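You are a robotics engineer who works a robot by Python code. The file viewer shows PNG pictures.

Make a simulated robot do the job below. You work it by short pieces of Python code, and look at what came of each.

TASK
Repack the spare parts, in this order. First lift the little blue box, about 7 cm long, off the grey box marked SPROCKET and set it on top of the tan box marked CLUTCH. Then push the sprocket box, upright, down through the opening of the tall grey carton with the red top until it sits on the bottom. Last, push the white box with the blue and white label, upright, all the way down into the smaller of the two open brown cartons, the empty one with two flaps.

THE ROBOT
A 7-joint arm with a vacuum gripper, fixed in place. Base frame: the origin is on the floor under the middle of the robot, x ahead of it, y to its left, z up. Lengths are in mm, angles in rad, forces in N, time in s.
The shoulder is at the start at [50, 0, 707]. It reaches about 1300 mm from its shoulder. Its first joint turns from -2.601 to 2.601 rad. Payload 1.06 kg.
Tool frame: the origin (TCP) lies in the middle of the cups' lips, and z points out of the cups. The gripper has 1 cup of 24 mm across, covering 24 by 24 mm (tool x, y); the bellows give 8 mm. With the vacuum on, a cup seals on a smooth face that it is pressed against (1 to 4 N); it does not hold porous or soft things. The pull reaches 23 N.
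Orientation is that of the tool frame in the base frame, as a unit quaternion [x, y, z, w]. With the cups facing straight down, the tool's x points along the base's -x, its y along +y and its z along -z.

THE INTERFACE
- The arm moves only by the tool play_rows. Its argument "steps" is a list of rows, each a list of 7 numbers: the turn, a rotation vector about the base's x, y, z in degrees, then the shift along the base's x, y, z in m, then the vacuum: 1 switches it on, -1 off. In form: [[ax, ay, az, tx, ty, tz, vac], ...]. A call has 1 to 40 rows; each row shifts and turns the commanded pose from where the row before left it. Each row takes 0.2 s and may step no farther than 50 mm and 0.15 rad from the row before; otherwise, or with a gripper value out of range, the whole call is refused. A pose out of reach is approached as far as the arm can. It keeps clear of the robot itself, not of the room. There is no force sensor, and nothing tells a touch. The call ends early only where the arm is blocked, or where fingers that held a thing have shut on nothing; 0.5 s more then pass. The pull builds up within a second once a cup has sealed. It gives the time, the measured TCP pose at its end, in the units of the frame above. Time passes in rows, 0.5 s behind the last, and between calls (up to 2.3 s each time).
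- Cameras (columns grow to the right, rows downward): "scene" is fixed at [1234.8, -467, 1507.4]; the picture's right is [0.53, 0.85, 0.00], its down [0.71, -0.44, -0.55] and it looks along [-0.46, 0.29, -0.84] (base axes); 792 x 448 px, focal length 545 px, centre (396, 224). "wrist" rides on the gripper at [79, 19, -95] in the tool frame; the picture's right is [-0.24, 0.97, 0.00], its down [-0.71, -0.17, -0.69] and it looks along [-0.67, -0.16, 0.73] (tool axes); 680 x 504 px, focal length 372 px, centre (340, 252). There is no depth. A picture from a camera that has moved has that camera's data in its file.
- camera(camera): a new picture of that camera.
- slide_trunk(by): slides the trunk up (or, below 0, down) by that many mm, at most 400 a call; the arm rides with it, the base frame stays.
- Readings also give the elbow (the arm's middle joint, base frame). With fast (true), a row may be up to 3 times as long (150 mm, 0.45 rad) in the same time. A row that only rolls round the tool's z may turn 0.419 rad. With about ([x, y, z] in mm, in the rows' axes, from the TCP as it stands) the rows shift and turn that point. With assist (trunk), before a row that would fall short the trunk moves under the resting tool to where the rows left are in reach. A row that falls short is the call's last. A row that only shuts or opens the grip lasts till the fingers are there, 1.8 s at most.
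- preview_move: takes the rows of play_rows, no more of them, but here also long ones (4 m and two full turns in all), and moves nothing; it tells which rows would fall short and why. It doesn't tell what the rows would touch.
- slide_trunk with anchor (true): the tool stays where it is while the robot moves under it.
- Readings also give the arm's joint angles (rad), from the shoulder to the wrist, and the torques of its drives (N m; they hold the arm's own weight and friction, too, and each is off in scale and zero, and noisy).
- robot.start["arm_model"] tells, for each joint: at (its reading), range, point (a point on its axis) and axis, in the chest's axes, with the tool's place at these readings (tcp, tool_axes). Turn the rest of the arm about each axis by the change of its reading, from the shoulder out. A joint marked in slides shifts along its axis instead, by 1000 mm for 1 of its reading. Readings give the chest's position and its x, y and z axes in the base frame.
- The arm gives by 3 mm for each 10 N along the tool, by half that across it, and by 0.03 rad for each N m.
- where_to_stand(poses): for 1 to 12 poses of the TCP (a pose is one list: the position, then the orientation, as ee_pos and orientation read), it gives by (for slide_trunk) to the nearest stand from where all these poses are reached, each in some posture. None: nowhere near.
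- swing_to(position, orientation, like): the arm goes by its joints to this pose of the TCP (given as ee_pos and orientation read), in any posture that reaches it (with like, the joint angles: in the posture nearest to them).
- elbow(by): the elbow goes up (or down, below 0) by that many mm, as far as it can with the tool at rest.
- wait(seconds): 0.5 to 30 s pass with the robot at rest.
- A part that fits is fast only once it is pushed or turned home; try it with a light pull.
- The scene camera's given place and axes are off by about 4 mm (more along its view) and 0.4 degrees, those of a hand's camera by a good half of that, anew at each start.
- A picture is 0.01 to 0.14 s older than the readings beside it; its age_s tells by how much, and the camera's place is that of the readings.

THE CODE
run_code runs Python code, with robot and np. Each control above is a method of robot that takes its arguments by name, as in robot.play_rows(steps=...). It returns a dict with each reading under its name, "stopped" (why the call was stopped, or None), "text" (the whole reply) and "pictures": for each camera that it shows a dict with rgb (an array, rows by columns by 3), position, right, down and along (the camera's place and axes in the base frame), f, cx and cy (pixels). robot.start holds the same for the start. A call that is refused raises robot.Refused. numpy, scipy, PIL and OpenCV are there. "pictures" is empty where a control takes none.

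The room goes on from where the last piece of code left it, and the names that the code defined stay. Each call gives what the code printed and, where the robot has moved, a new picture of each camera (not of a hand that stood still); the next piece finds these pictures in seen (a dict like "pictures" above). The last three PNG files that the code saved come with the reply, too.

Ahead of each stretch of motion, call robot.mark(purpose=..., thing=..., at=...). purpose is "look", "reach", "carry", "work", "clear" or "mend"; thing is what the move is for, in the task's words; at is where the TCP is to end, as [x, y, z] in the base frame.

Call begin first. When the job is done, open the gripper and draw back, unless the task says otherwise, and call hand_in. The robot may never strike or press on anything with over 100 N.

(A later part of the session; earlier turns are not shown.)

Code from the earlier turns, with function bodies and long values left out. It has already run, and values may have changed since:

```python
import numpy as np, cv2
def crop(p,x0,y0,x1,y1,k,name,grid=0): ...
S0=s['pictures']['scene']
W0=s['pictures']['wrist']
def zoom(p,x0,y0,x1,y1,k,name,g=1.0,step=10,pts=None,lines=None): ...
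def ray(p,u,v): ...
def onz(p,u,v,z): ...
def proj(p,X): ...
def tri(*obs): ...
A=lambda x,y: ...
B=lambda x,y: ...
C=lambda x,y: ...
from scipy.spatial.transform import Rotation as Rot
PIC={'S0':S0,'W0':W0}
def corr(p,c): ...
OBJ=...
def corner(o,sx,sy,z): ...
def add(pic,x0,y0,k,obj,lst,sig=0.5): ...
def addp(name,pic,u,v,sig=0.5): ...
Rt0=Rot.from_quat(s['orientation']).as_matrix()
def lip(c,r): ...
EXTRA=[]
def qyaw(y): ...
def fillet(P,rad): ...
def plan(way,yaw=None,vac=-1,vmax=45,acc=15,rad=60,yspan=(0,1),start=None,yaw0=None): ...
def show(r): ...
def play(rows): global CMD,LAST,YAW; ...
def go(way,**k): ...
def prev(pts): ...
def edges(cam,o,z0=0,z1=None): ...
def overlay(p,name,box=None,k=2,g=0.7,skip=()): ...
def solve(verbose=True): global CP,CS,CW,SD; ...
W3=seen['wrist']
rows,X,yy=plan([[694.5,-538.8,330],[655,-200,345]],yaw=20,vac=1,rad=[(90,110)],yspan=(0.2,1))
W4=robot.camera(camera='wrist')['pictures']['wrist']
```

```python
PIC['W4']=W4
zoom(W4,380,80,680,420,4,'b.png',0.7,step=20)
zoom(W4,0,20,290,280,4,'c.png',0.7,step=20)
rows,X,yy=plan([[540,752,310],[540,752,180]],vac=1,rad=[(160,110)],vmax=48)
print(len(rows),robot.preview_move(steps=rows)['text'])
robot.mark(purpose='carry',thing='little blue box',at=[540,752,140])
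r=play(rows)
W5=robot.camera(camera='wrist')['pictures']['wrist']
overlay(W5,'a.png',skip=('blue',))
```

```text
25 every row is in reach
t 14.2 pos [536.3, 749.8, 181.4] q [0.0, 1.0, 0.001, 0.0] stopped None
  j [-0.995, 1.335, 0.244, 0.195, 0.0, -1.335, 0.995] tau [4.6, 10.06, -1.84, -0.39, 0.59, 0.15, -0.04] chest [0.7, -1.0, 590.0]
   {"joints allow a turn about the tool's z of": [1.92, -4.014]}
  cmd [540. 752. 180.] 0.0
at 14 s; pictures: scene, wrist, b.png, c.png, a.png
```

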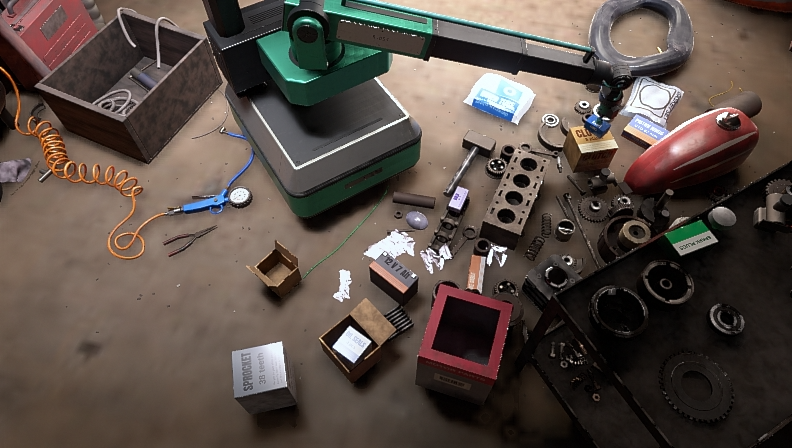

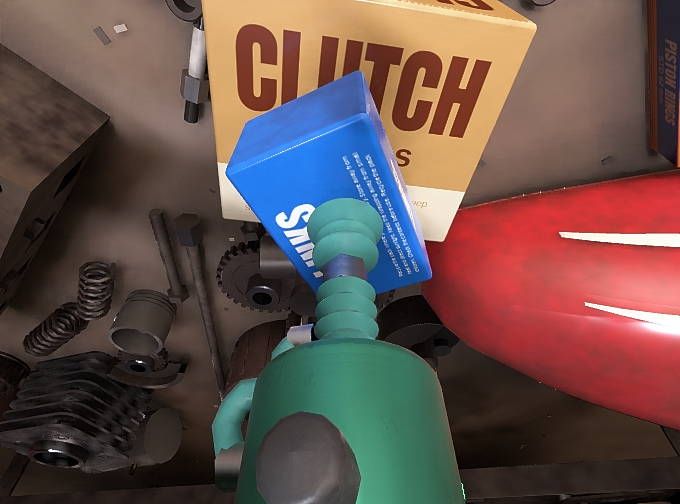

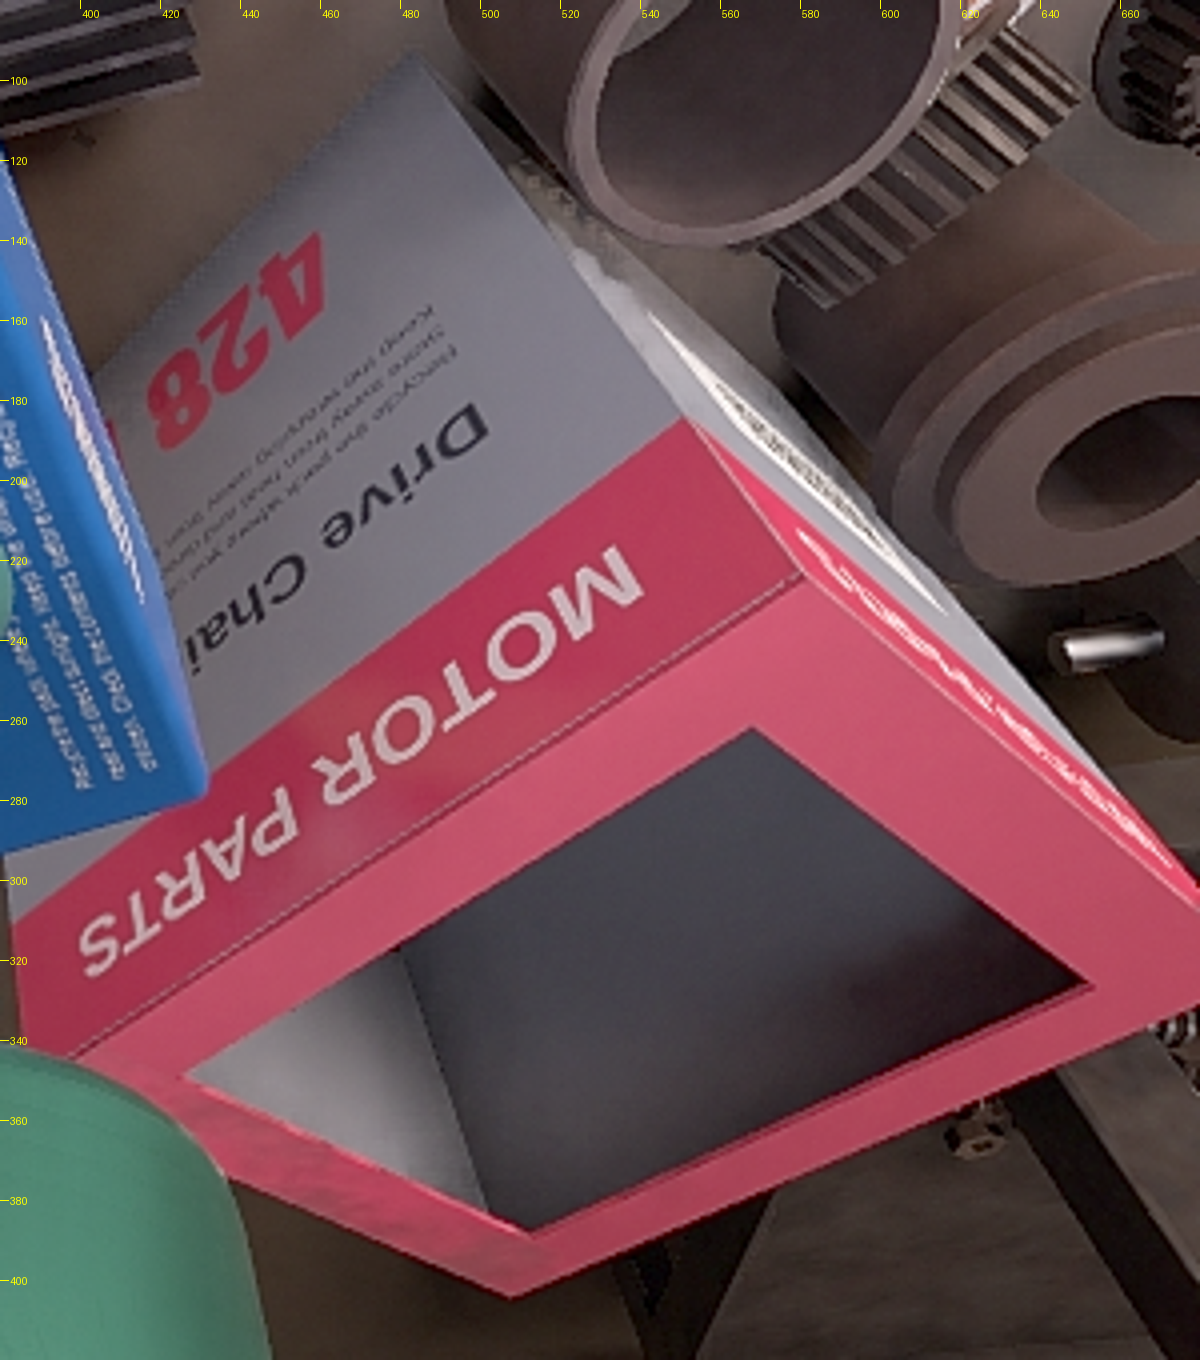

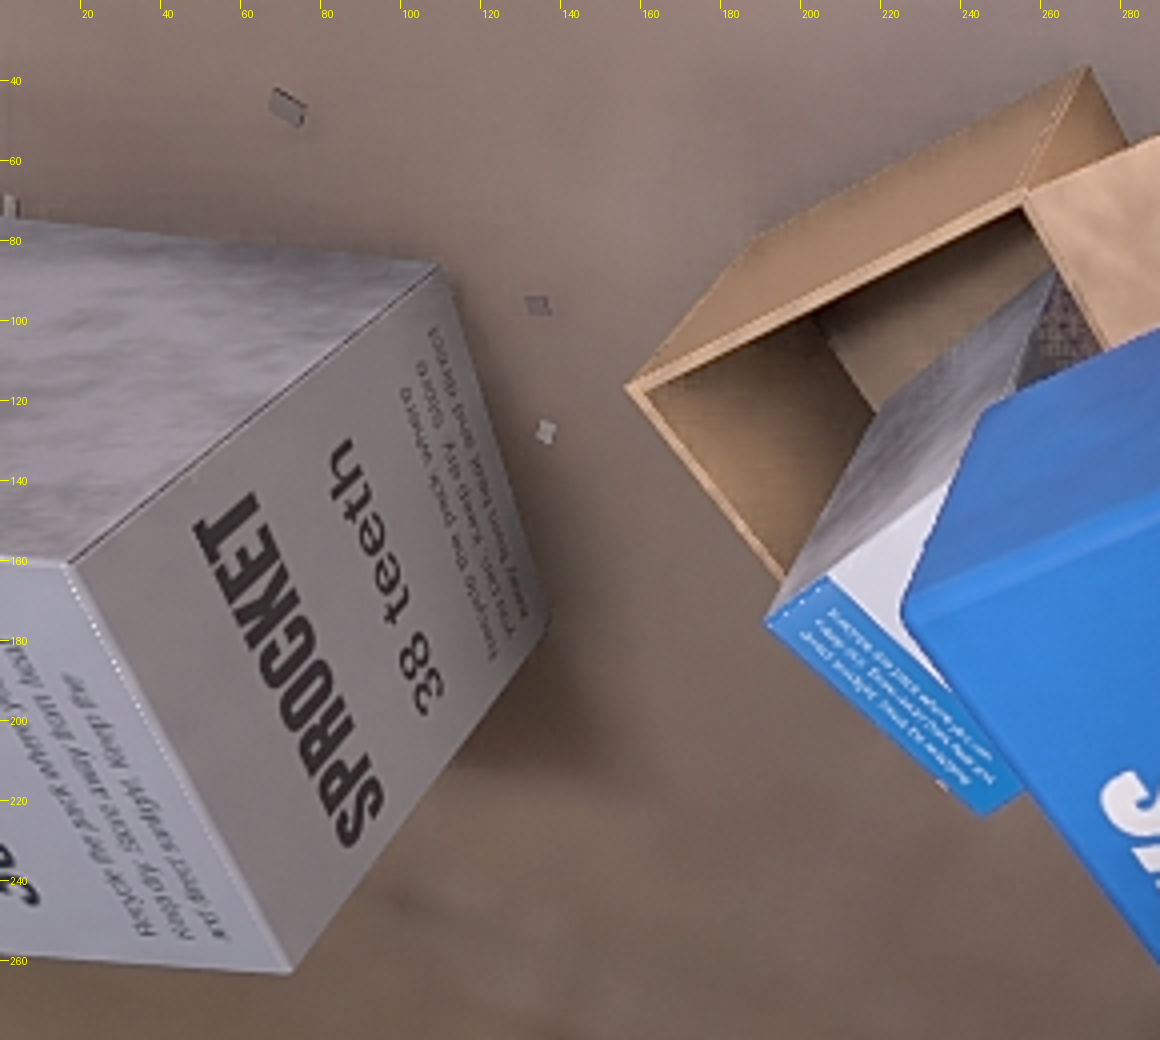

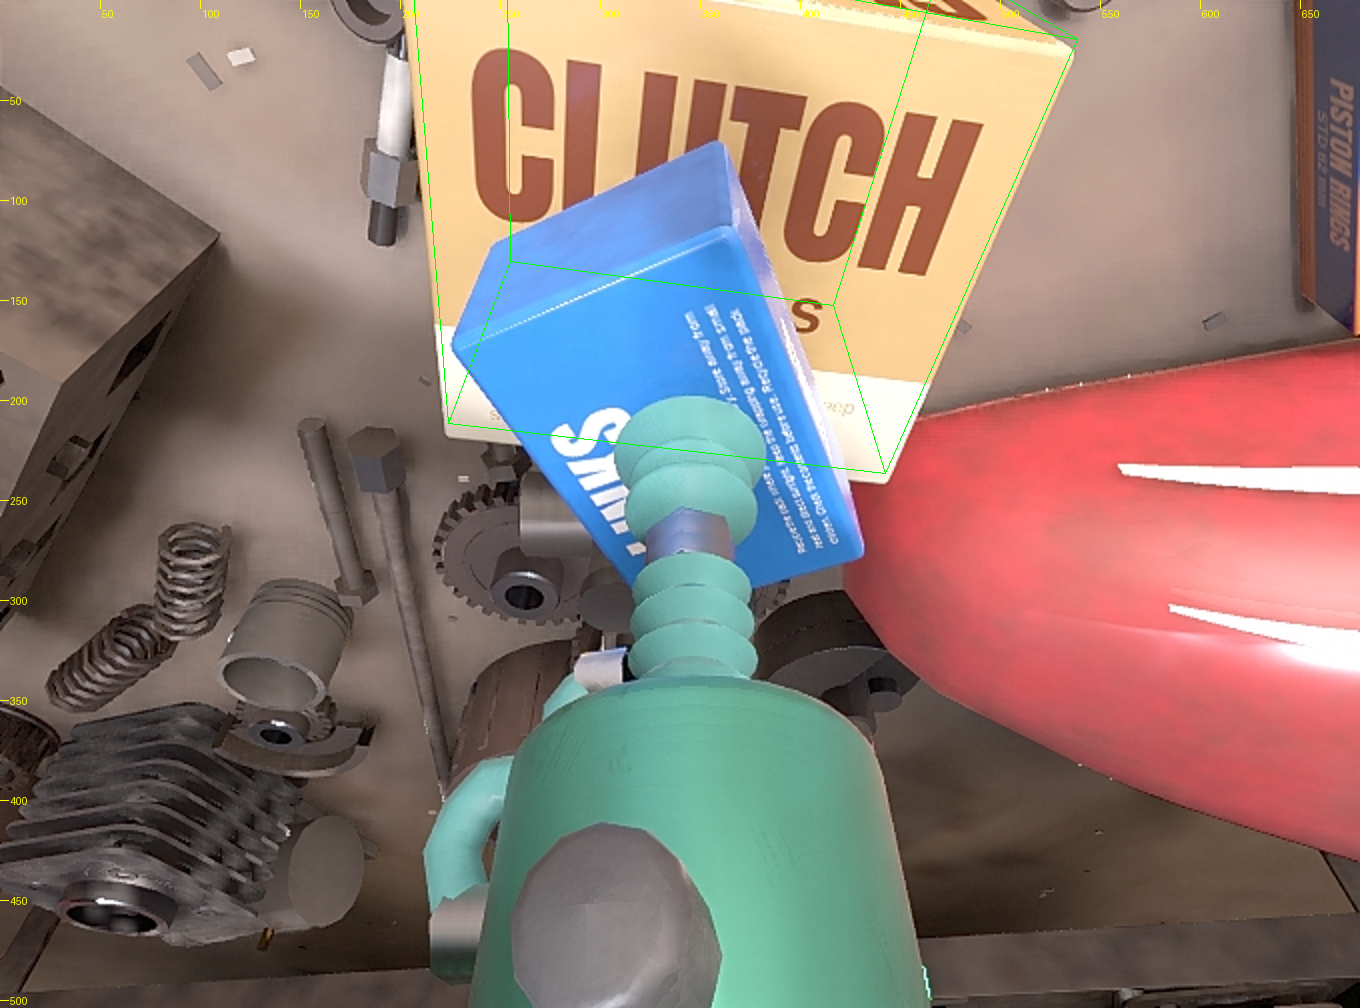

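```python
PIC['W5']=W5
add('W5',0,0,2,'clu',[((-1,-1,1),(445,438)),((1,-1,1),(887,484)),((1,1,1),(1077,46))],0.8)
add('W4',380,80,4,'red',[((-1,1,1),(806,576)),((1,-1,1),(512,1301)),((-1,1,0),(414,48))],0.6)
OBJ['open']=[903.4,-59.5,40.2,139,148,239]
add('W4',380,80,4,'open',[((-1,1,1),(753,727)),((1,1,1),(1098,988)),((1,-1,1),(530,1238)),((-1,-1,1),(181,1076))],0.5)
add('S0',405,275,8,'open',[((-1,1,1),(339,160)),((1,1,1),(766,286)),((1,-1,1),(661,731)),((-1,-1,1),(208,588))],0.5)
EXTRA.append(lambda c,O,P:[(O['open'][5]-O['red'][5])/0.3])
add('W4',0,20,4,'spr',[((-1,1,1),(70,563)),((1,1,1),(291,975)),((-1,1,0),(439,264)),((1,1,0),(553,620))])
add('W4',0,20,4,'big',[((-1,-1,1),(623,386)),((-1,1,1),(1026,190)),((-1,1,0),(1088,64)),((-1,-1,0),(752,239))])
add('W4',0,20,4,'oil',[((-1,-1,1),(763,620)),((1,-1,1),(983,817))])
addp('d1','W4',538/4,20+305/4)
solve()
def tcp_from_cam(p):
    R=np.stack([p['right'],p['down'],p['along']],1)
    R0=np.stack([W0['right'],W0['down'],W0['along']],1)
    Rt=R@R0.T@Rt0
    return np.array(p['position'])-Rt@np.array([79.3,19.3,-95])
print(tcp_from_cam(W5),LAST['ee_pos'])
```

```text
res W0 sm 1 -1 1 [-0.98  1.21]
  res W1 sm 1 -1 0 [ 0.56 -1.88]
cost 44.14881203920717 scene [-0.46  1.34 -4.95] [-0.67 -0.1   0.15] wrist [-1.51  1.32  3.97] [ 0.02 -0.06 -0.09] lip [305.95 381.46 202.99]
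blue [ 695.35 -539.48   10.26   68.16   43.48  203.7 ] +- [1.87 1.25 0.25 0.53 0.32 0.64]
spr [ 694.81 -539.54  -19.54  118.03  128.2   169.05] +- [1.88 1.29 0.16 0.46 0.51 0.53]
red [905.05 -60.72  40.09 191.4  200.58 240.88] +- [1.87 1.42 0.2  0.94 0.85 0.84]
clu [542.38 751.    68.6  130.3  115.65 106.43] +- [2.11 1.49 0.24 1.14 1.01 1.64]
sm [ 405.02 -373.37   17.03   99.64   84.4    78.48] +- [2.23 1.47 0.61 2.49 0.94 1.87]
big [ 729.99 -304.73    9.98  130.83  109.69   98.8 ] +- [1.91 1.28 0.17 0.82 0.37 0.54]
oil [ 747.84 -306.06   21.57   74.39   73.77  126.37] +- [1.86 1.28 0.25 0.55 0.39 0.5 ]
open [904.73 -60.67  39.91 138.57 148.89 240.79] +- [1.88 1.42 0.18 0.76 0.61 0.84]
[536.68 748.79 181.48] [536.3, 749.8, 181.4]
at 14 s; pictures: none, as the robot has not moved
```

```python
CMD=np.array([536.5,749.5,181.4])
robot.mark(purpose='carry',thing='little blue box',at=[541,751,139.5])
r=go([[541,751,139.5]],vac=1,vmax=14,acc=7)
W6=robot.camera(camera='wrist')['pictures']['wrist'];print(tcp_from_cam(W6))
overlay(W6,'a.png',skip=('blue',))
zoom(W6,290,185,400,285,9,'c.png',0.8)
zoom(W5,290,185,400,285,9,'b.png',0.8)
```

```text
t 15.6 pos [541.8, 751.7, 144.2] q [0.0, 1.0, 0.001, 0.0] stopped None
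  j [-0.991, 1.295, 0.251, 0.202, 0.0, -1.295, 0.993] tau [4.18, 3.77, 3.51, 4.92, 0.57, 0.79, 0.01] chest [0.5, -1.2, 590.2]
   {"joints allow a turn about the tool's z of": [1.92, -4.014]}
  cmd [541.  751.  139.5] 0.0
[541.74 752.25 143.63]
at 16 s; pictures: scene, wrist, a.png, c.png, b.png
```

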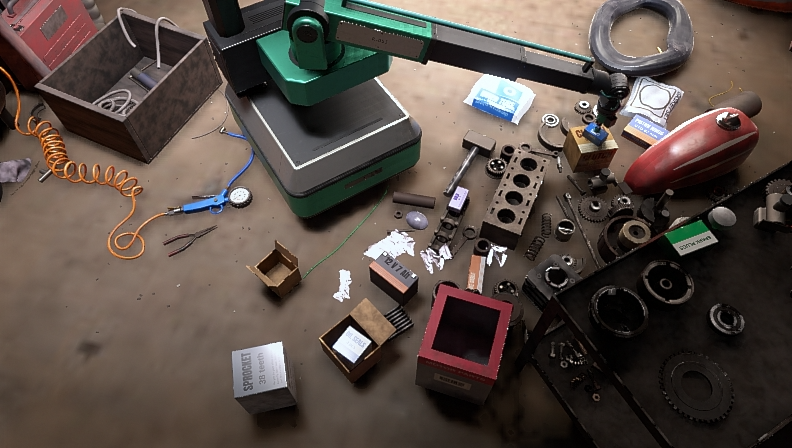

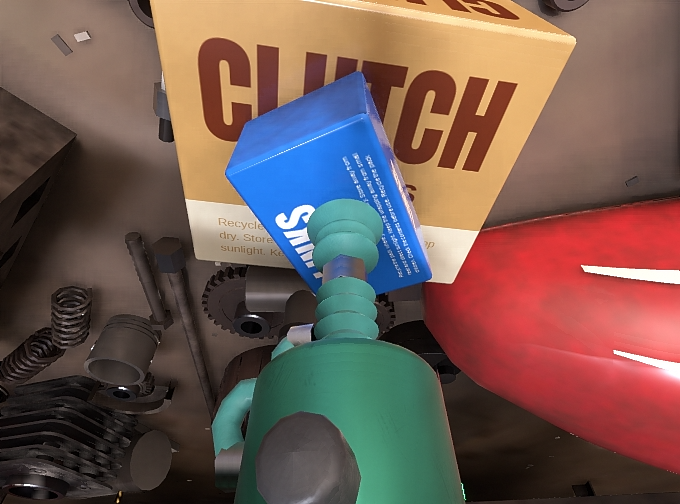

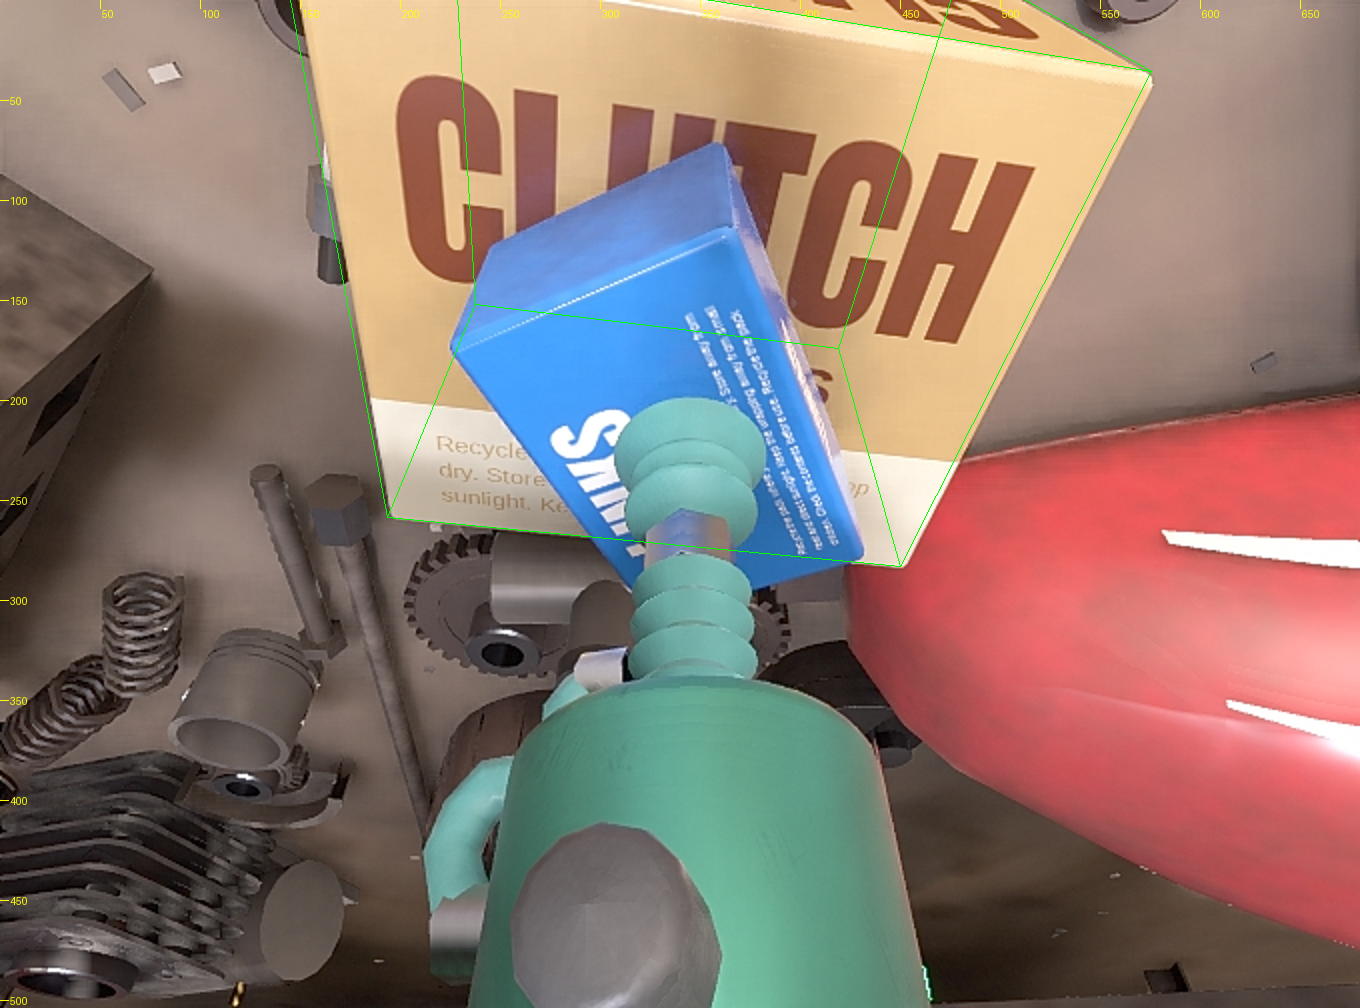

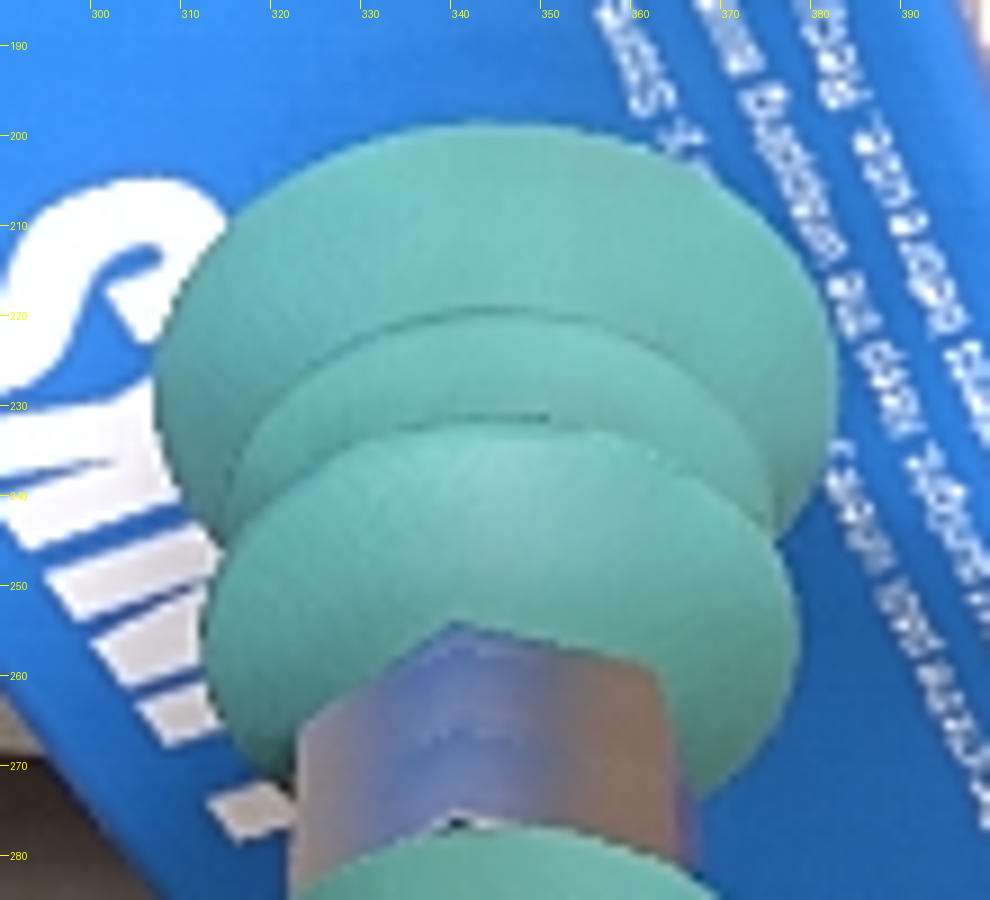

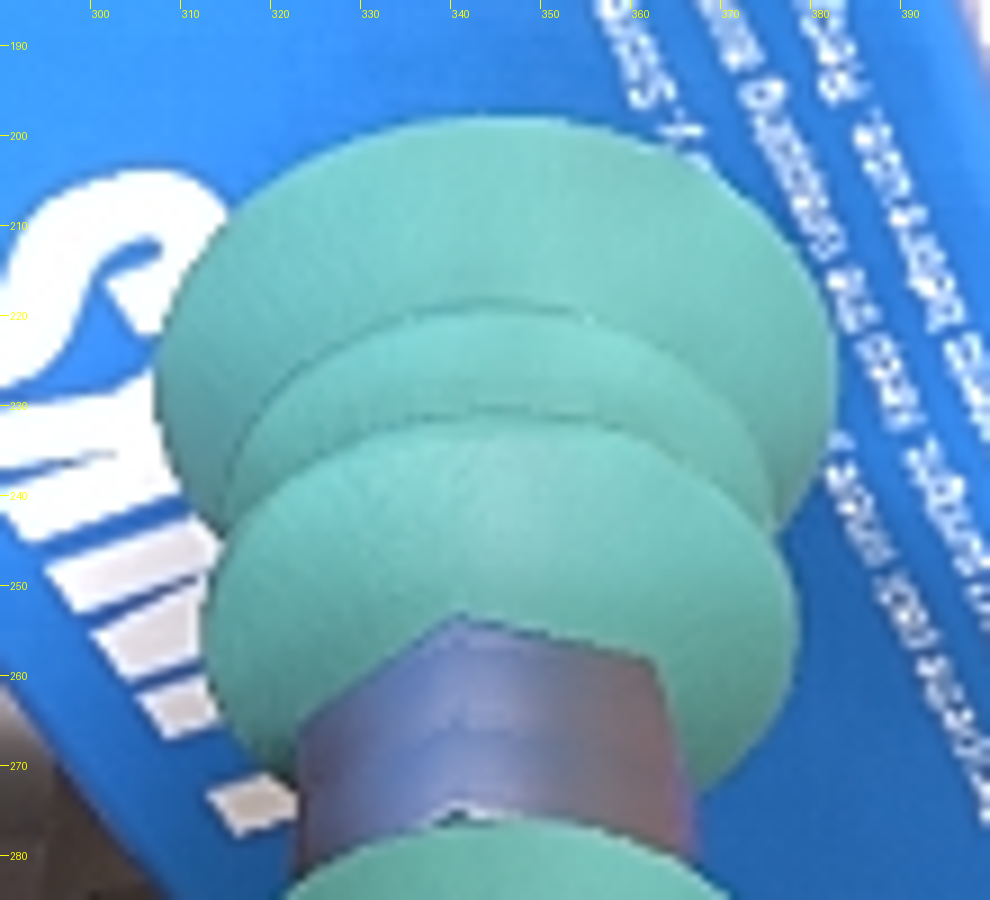

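```python
robot.mark(purpose='clear',thing='little blue box',at=[542,751,195])
CMD=np.array([541.8,751.9,144.0])
rows,X,yy=plan([[541.8,751.9,195]],vac=-1,vmax=30,acc=12)
r=play([[0,0,0,0,0,0,-1]]*2+rows)
```

```text
t 17.6 pos [543.5, 751.5, 190.1] q [0.0, 1.0, 0.001, 0.0] stopped None
  j [-0.991, 1.346, 0.244, 0.197, 0.0, -1.346, 0.991] tau [4.6, 29.26, -7.21, -5.54, 0.48, 0.12, 0.0] chest [0.7, -0.9, 590.0]
   {"joints allow a turn about the tool's z of": [1.92, -4.014]}
  cmd [541.8 751.9 195. ] 0.0
at 18 s; pictures: scene, wrist
```

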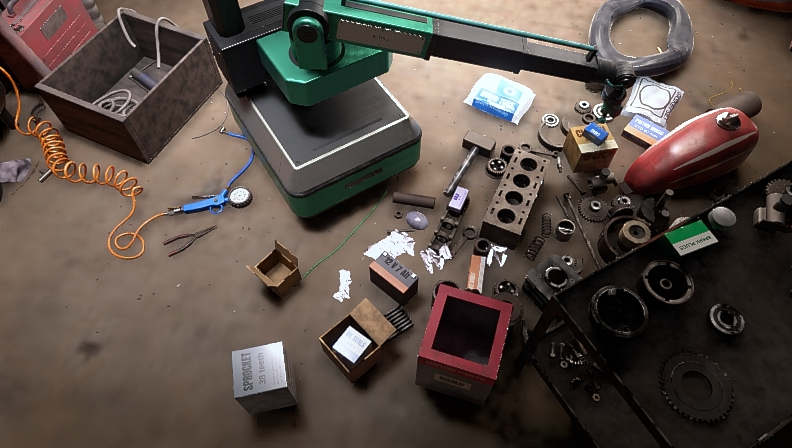

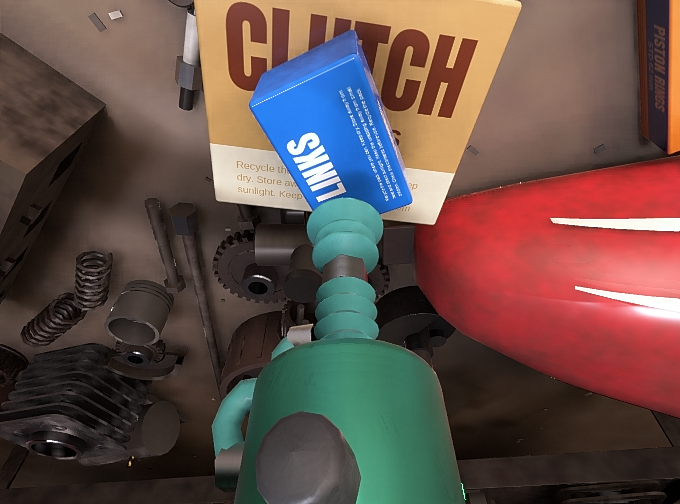

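```python
CMD=np.array([542.8,752.5,190.0])
rows,X,yy=plan([[542.8,752.5,290],[694.5,-539.5,290],[694.5,-539.5,171]],vac=-1,rad=[(100,170),(150,85)],vmax=48,acc=14)
rows[-1][6]=1;rows[-2][6]=1
rows.append([0,0,0,0,0,-0.004,1])
print(len(rows),robot.preview_move(steps=rows)['text'])
robot.mark(purpose='reach',thing='sprocket box',at=[694.5,-539.5,167])
r=play(rows)
W7=robot.camera(camera='wrist')['pictures']['wrist'];print(tcp_from_cam(W7))
overlay(W7,'a.png',skip=('blue',))
zoom(W7,290,185,400,285,9,'c.png',0.8)
```

```text
35 every row is in reach
t 24.9 pos [694.8, -538.6, 169.3] q [0.0, 1.0, 0.001, 0.0] stopped None
  j [0.696, 1.306, 0.211, 0.18, 0.002, -1.307, -0.696] tau [5.7, 5.03, 0.12, 2.01, 0.32, 0.28, 0.07] chest [0.5, -0.8, 590.1]
   {"joints allow a turn about the tool's z of": [3.665, -2.269]}
  cmd [ 694.5 -539.5  167. ] 0.0
[ 695.16 -537.25  167.79]
at 25 s; pictures: scene, wrist, a.png, c.png
```

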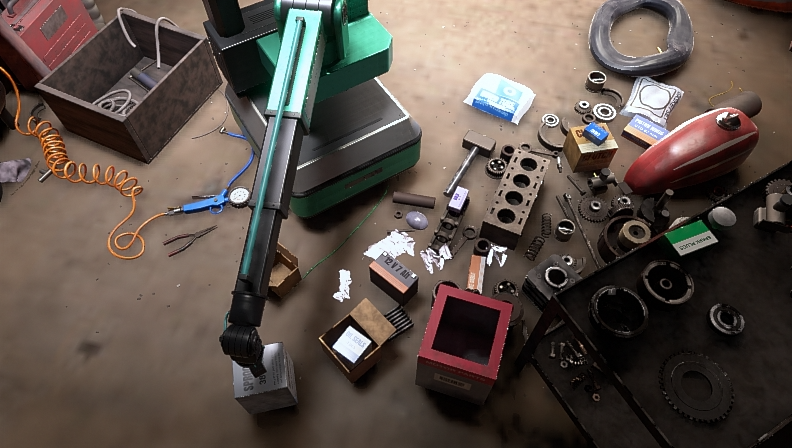

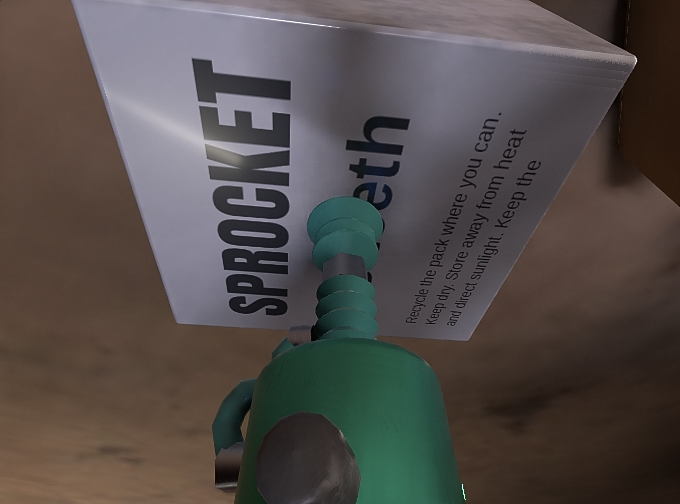

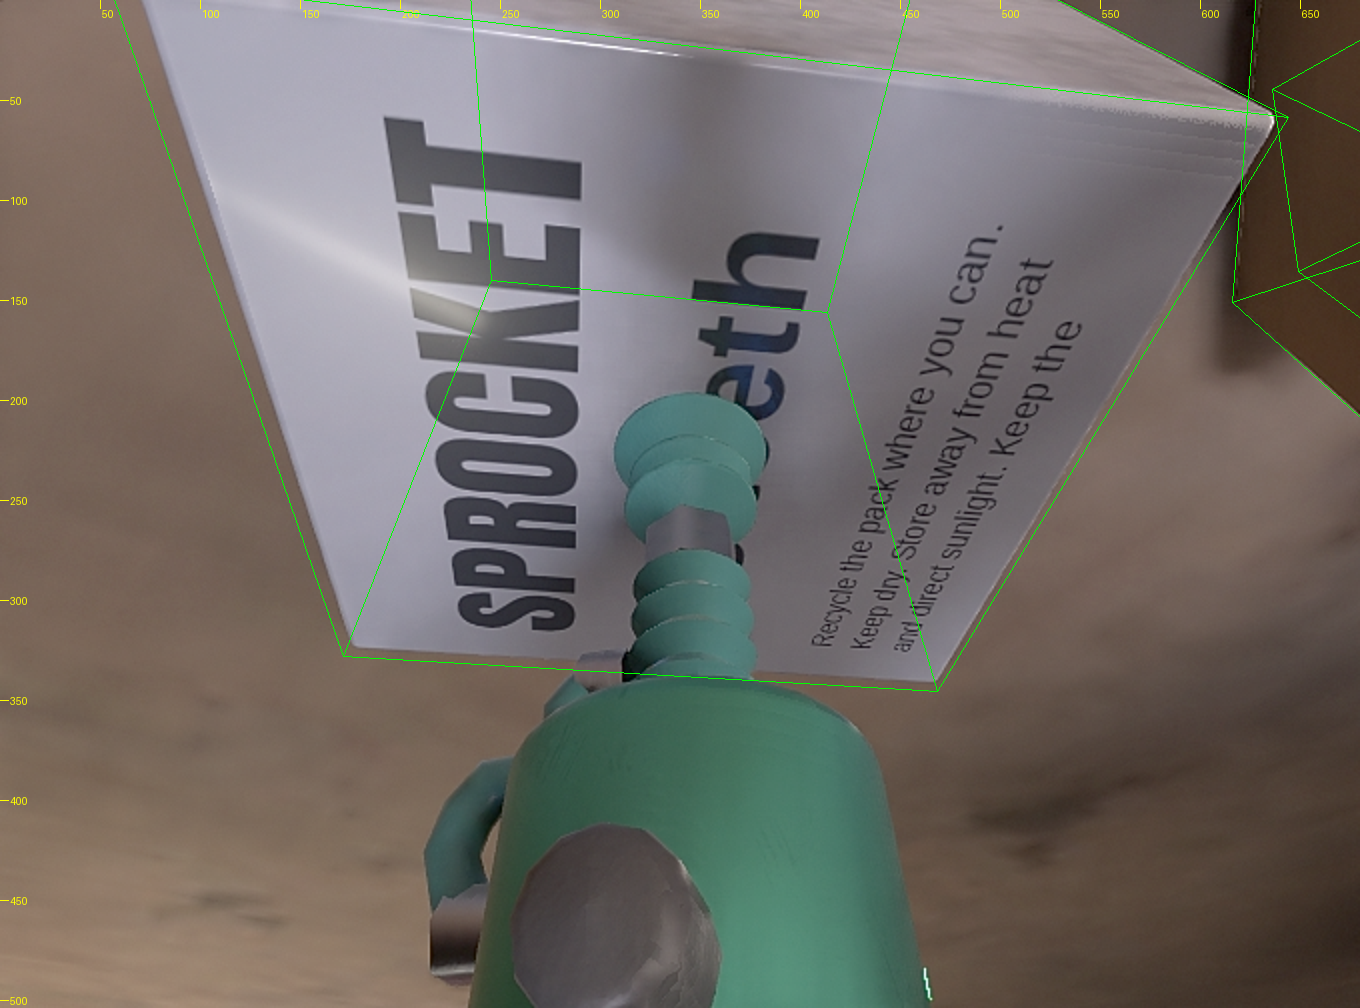

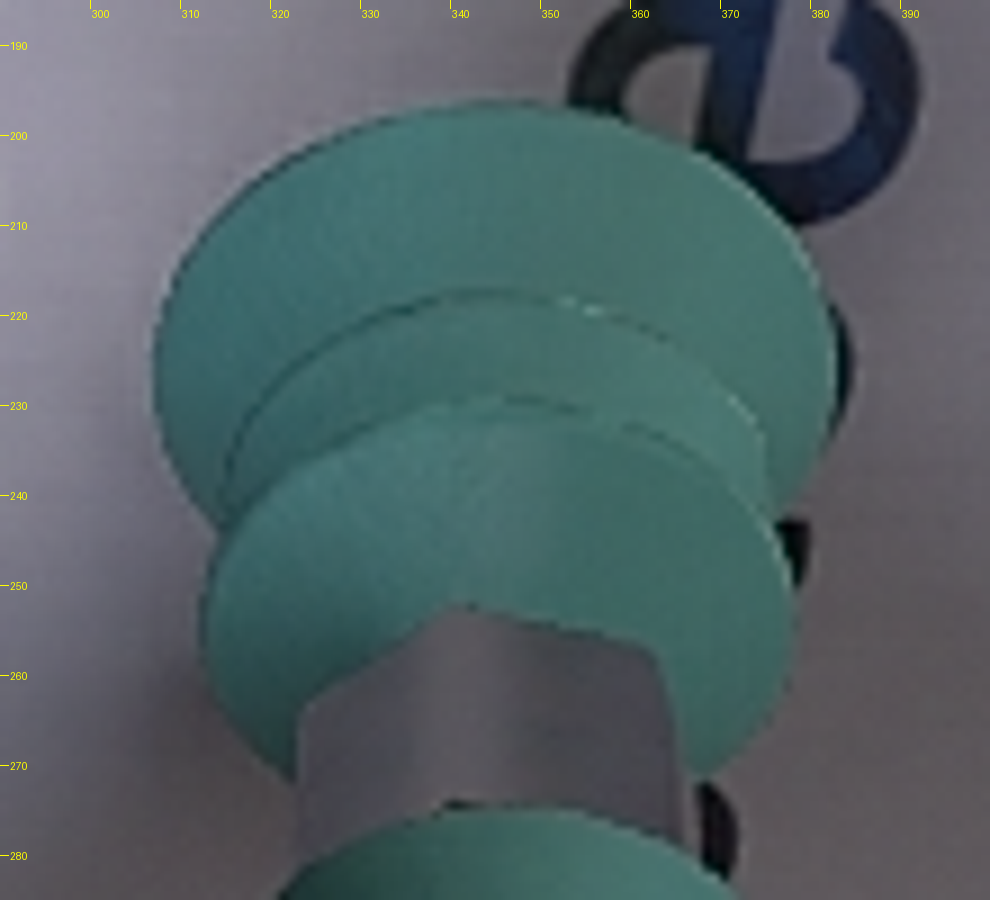

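```python
PIC['W7']=W7
add('W7',0,0,2,'spr',[((1,-1,1),(352,647)),((1,1,1),(937,682)),((-1,1,1),(1280,117))],1.0)
solve()
cam=CP['W7']; true_tcp=tcp_from_cam(W7)+(cam['position']-corr(W7,CW)['position'])
off=OBJ['spr'][:2]-true_tcp[:2]; print('tcp',true_tcp,'off',off)
dy=(OBJ['open'][2]+OBJ['red'][2])/2-OBJ['spr'][2]
R2=lambda a:Rot.from_euler('z',a,degrees=True).as_matrix()[:2,:2]
T=OBJ['open'][:2]-R2(dy)@off; print(dy,T)
rows,X,yy=plan([[694.5,-539.5,452],[T[0],T[1],452],[T[0],T[1],432]],yaw=dy,vac=1,rad=[(190,200),(60,20)],vmax=36,acc=8,yspan=(0.12,0.92))
print(len(rows));print(np.c_[X,yy]);print(robot.preview_move(steps=rows)['text'])
assert np.linalg.norm(off)<6
robot.mark(purpose='carry',thing='sprocket box',at=[float(T[0]),float(T[1]),432])
r=play(rows)
W8=robot.camera(camera='wrist')['pictures']['wrist'];print(tcp_from_cam(W8))
S8=robot.camera(camera='scene')['pictures']['scene']
```

```text
res W0 sm 1 -1 1 [-0.98  1.22]
  res W1 sm 1 -1 0 [ 0.56 -1.85]
cost 47.192733937821316 scene [-0.    0.72 -5.3 ] [-0.67 -0.11  0.13] wrist [-1.58  1.56  3.17] [ 0.02 -0.04 -0.1 ] lip [306.28 381.3  202.61]
blue [ 695.17 -539.3    10.28   68.21   43.52  203.9 ] +- [1.81 1.21 0.24 0.52 0.32 0.63]
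spr [ 694.69 -539.34  -19.54  117.93  128.24  169.12] +- [1.81 1.23 0.14 0.42 0.47 0.52]
red [904.84 -60.25  40.1  191.44 200.64 241.11] +- [1.83 1.39 0.2  0.94 0.85 0.82]
clu [542.   751.16  68.61 130.31 115.69 107.03] +- [2.08 1.49 0.24 1.14 1.02 1.64]
sm [ 404.67 -373.16   17.06   99.63   84.47   78.55] +- [2.18 1.45 0.61 2.49 0.94 1.86]
big [ 729.77 -304.41   10.    130.86  109.76   98.91] +- [1.86 1.25 0.17 0.82 0.36 0.53]
oil [ 747.64 -305.73   21.58   74.42   73.82  126.49] +- [1.82 1.24 0.25 0.55 0.39 0.49]
open [904.53 -60.2   39.93 138.63 148.94 241.02] +- [1.84 1.39 0.18 0.76 0.6  0.83]
tcp [ 694.75 -537.64  169.55] off [-0.06 -1.7 ]
59.555346882278414 [903.09 -59.29]
25
[[ 694.5  -539.5   167.      0.  ]
 [ 694.5  -539.5   171.78    0.  ]
 [ 694.5  -539.5   184.53    0.  ]
 [ 694.5  -539.5   205.24    0.  ]
 [ 694.5  -539.5   233.92    0.  ]
 [ 694.56 -539.37  269.77    0.73]
 [ 695.71 -536.72  305.47    3.06]
 [ 698.87 -529.44  340.39    5.93]
 [ 704.61 -516.22  373.13    9.27]
 [ 713.24 -496.36  401.57   12.99]
 [ 724.48 -470.48  423.54   17.02]
 [ 737.43 -440.67  438.49   21.28]
 [ 751.26 -408.84  447.31   25.68]
 [ 765.44 -376.19  451.34   30.16]
 [ 779.72 -343.32  452.     34.63]
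 [ 794.   -310.44  452.     39.02]
 [ 808.28 -277.55  452.     43.24]
 [ 822.57 -244.67  452.     47.22]
 [ 836.85 -211.79  452.     50.89]
 [ 851.13 -178.91  452.     54.15]
 [ 865.42 -146.03  452.     56.94]
 [ 879.7  -113.14  451.99   59.17]
 [ 891.1   -86.9   450.29   59.56]
 [ 899.05  -68.59  445.06   59.56]
 [ 902.72  -60.16  436.65   59.56]
 [ 903.09  -59.29  432.     59.56]]
every row is in reach
t 30.3 pos [903.5, -59.4, 431.2] q [-0.494, 0.869, 0.001, 0.0] stopped None
  j [0.072, 1.611, 0.201, 0.176, 0.003, -1.613, -1.105] tau [4.4, 15.53, 2.32, 0.65, 0.62, 0.2, -0.02] chest [1.0, -1.0, 590.0]
   {"joints allow a turn about the tool's z of": [4.014, -1.745]}
  cmd [903.09 -59.29 432.  ] 59.555346882278414
[904.45 -59.08 430.39]
at 30 s; pictures: scene, wrist
```

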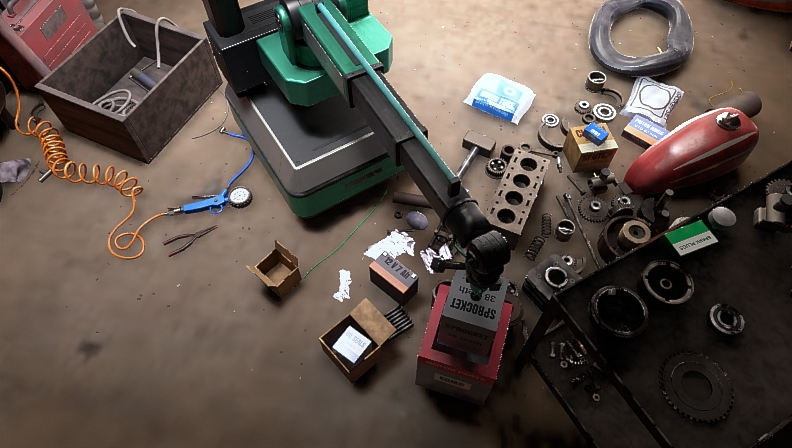

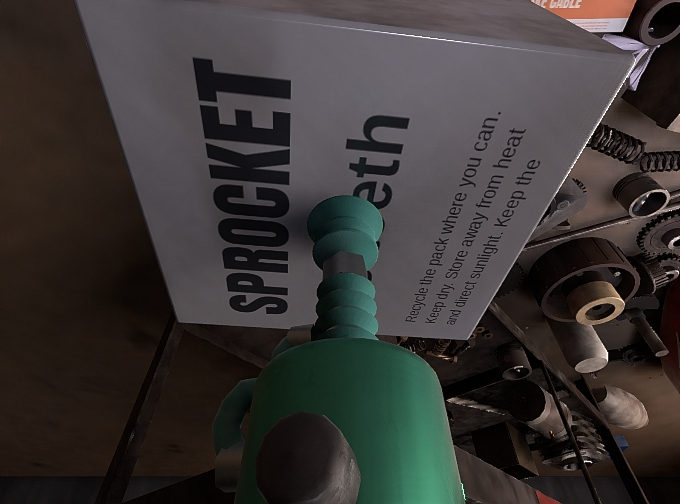

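```python
cs=CP['S0']
held=np.r_[np.array([903.8,-59.3])+R2(dy)@off,OBJ['spr'][2]+dy,OBJ['spr'][3:5],430.5]
L=edges(cs,held,430.5-169.1)+edges(cs,OBJ['open'],241)
zoom(S8,405,225,535,405,6,'a.png',0.5,lines=L)
zoom(S8,405,225,535,405,6,'b.png',0.5,pts=[proj(cs,corr(W8,CW)['position'])])
zoom(S8,420,235,500,300,14,'c.png',0.4,pts=[proj(cs,corr(W8,CW)['position'])])
print(corr(W8,CW)['position'])
```

```text
[ 851.13 -116.44  524.15]
at 30 s; pictures: a.png, b.png, c.png
```

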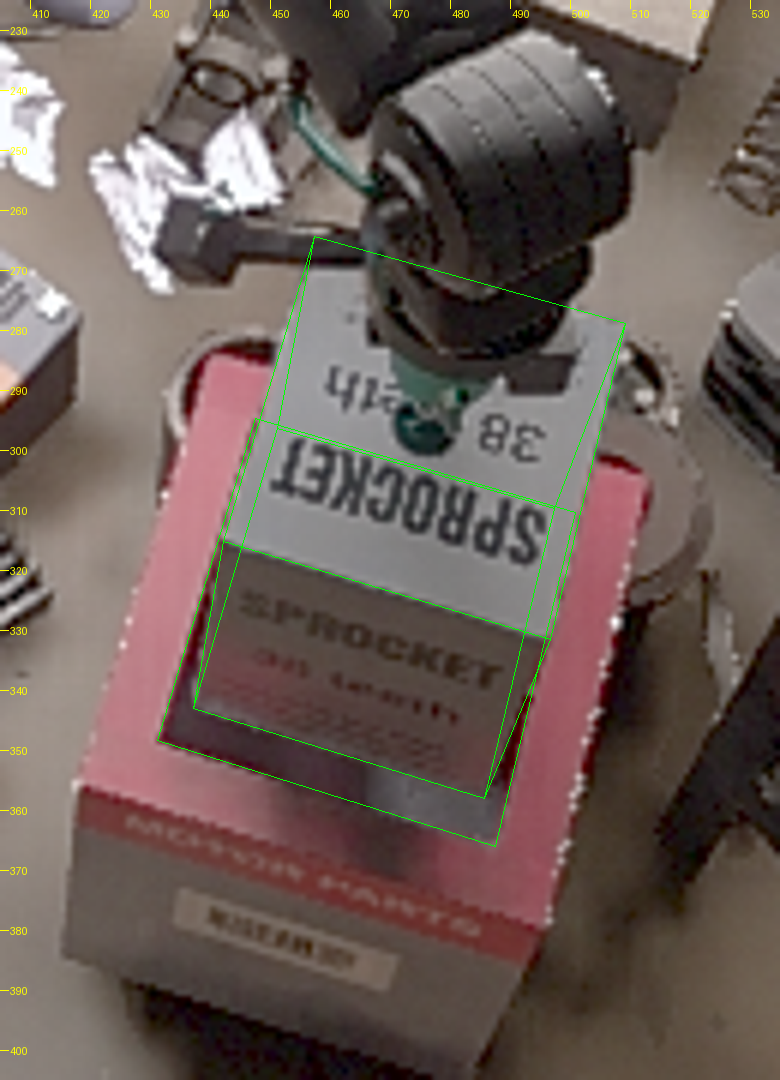

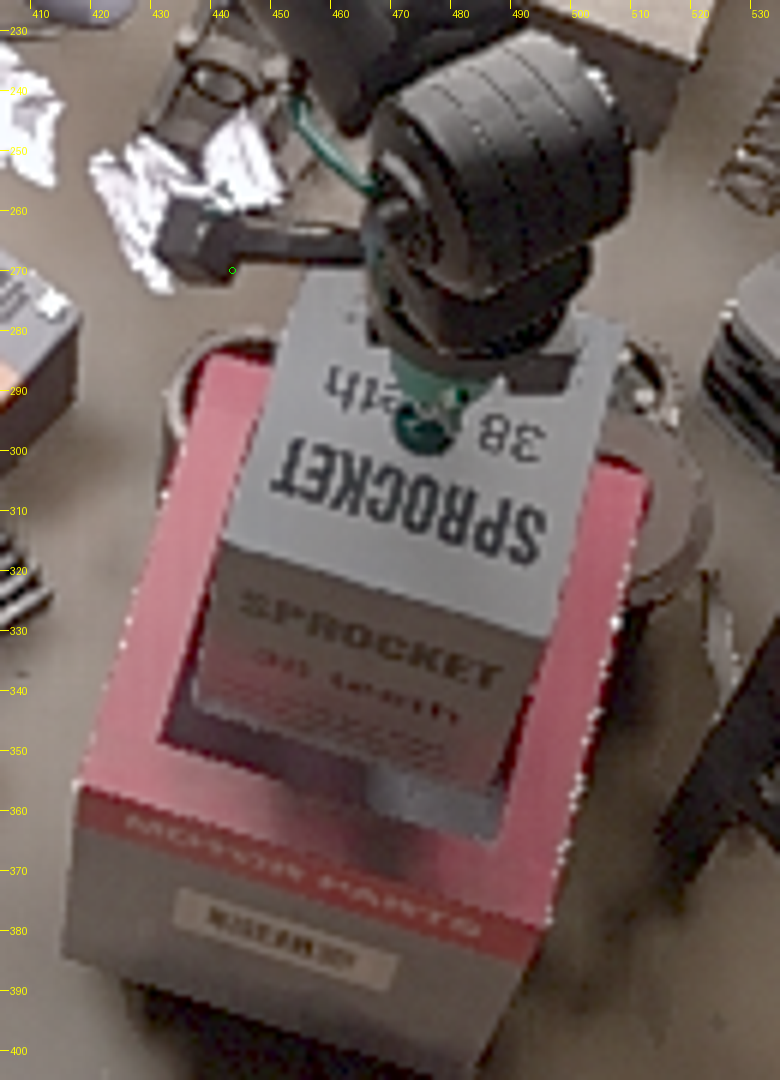

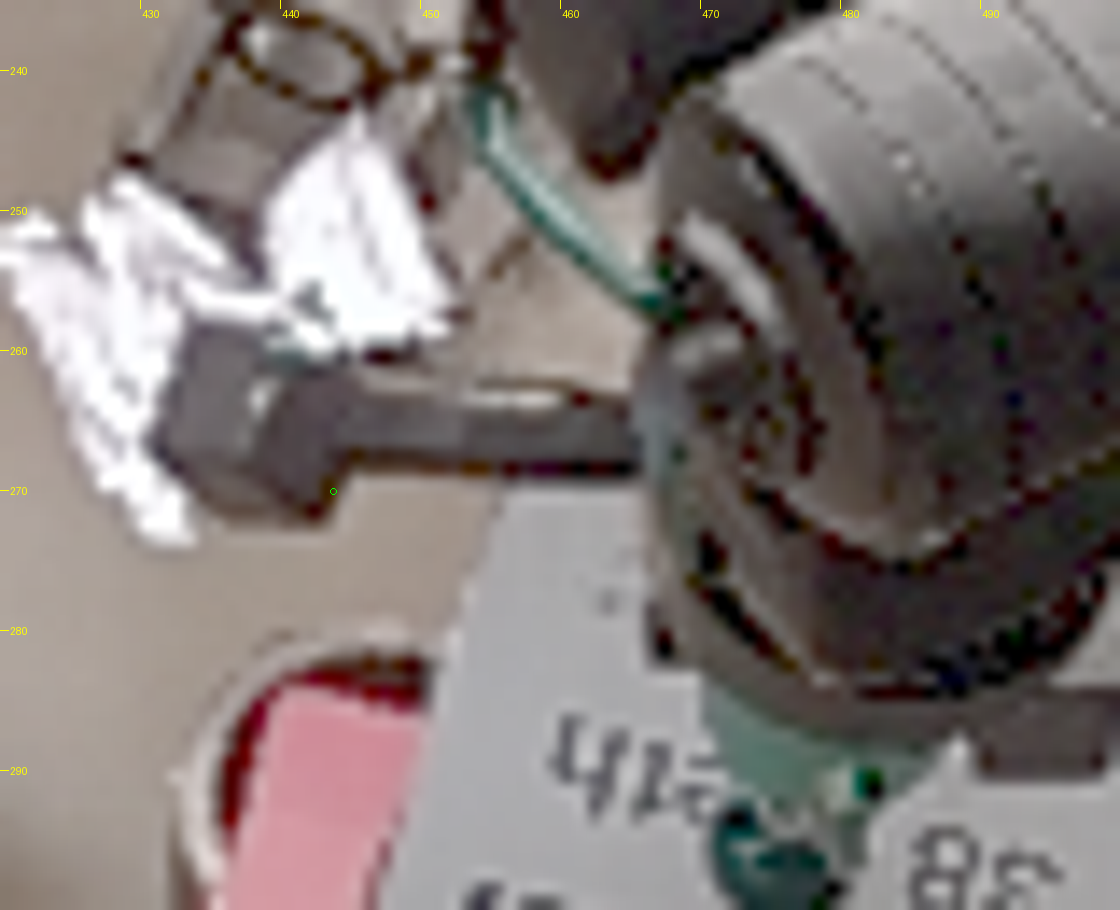

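```python
dz=[5,10,14,18,24,26,26,26,26,22,18,14,10,8,6,5,3]
print(sum(dz),432-sum(dz))
rows=[[0,0,0,0,0,-d/1000,1] for d in dz]
print(robot.preview_move(steps=rows)['text'])
robot.mark(purpose='work',thing='sprocket box',at=[float(T[0]),float(T[1]),171])
r=play(rows)
W9=robot.camera(camera='wrist')['pictures']['wrist'];print(tcp_from_cam(W9))
S9=robot.camera(camera='scene')['pictures']['scene']
zoom(S9,405,255,535,415,6,'a.png',0.5,lines=edges(cs,OBJ['red']))
zoom(W9,290,185,400,285,9,'c.png',0.6)
zoom(W8,290,185,400,285,9,'b.png',0.6)
```

```text
261 171
every row is in reach
t 34.2 pos [902.6, -58.8, 173.3] q [-0.495, 0.869, 0.001, 0.001] stopped None
  j [0.068, 1.314, 0.213, 0.19, 0.003, -1.316, -1.107] tau [4.45, 11.03, -2.31, -0.47, 0.37, 0.22, -0.12] chest [0.7, -1.0, 590.1]
   {"joints allow a turn about the tool's z of": [4.014, -1.745]}
  cmd [903.09 -59.29 171.  ] 59.555346882278414
[902.09 -56.6  173.02]
at 34 s; pictures: scene, wrist, a.png, c.png, b.png
```

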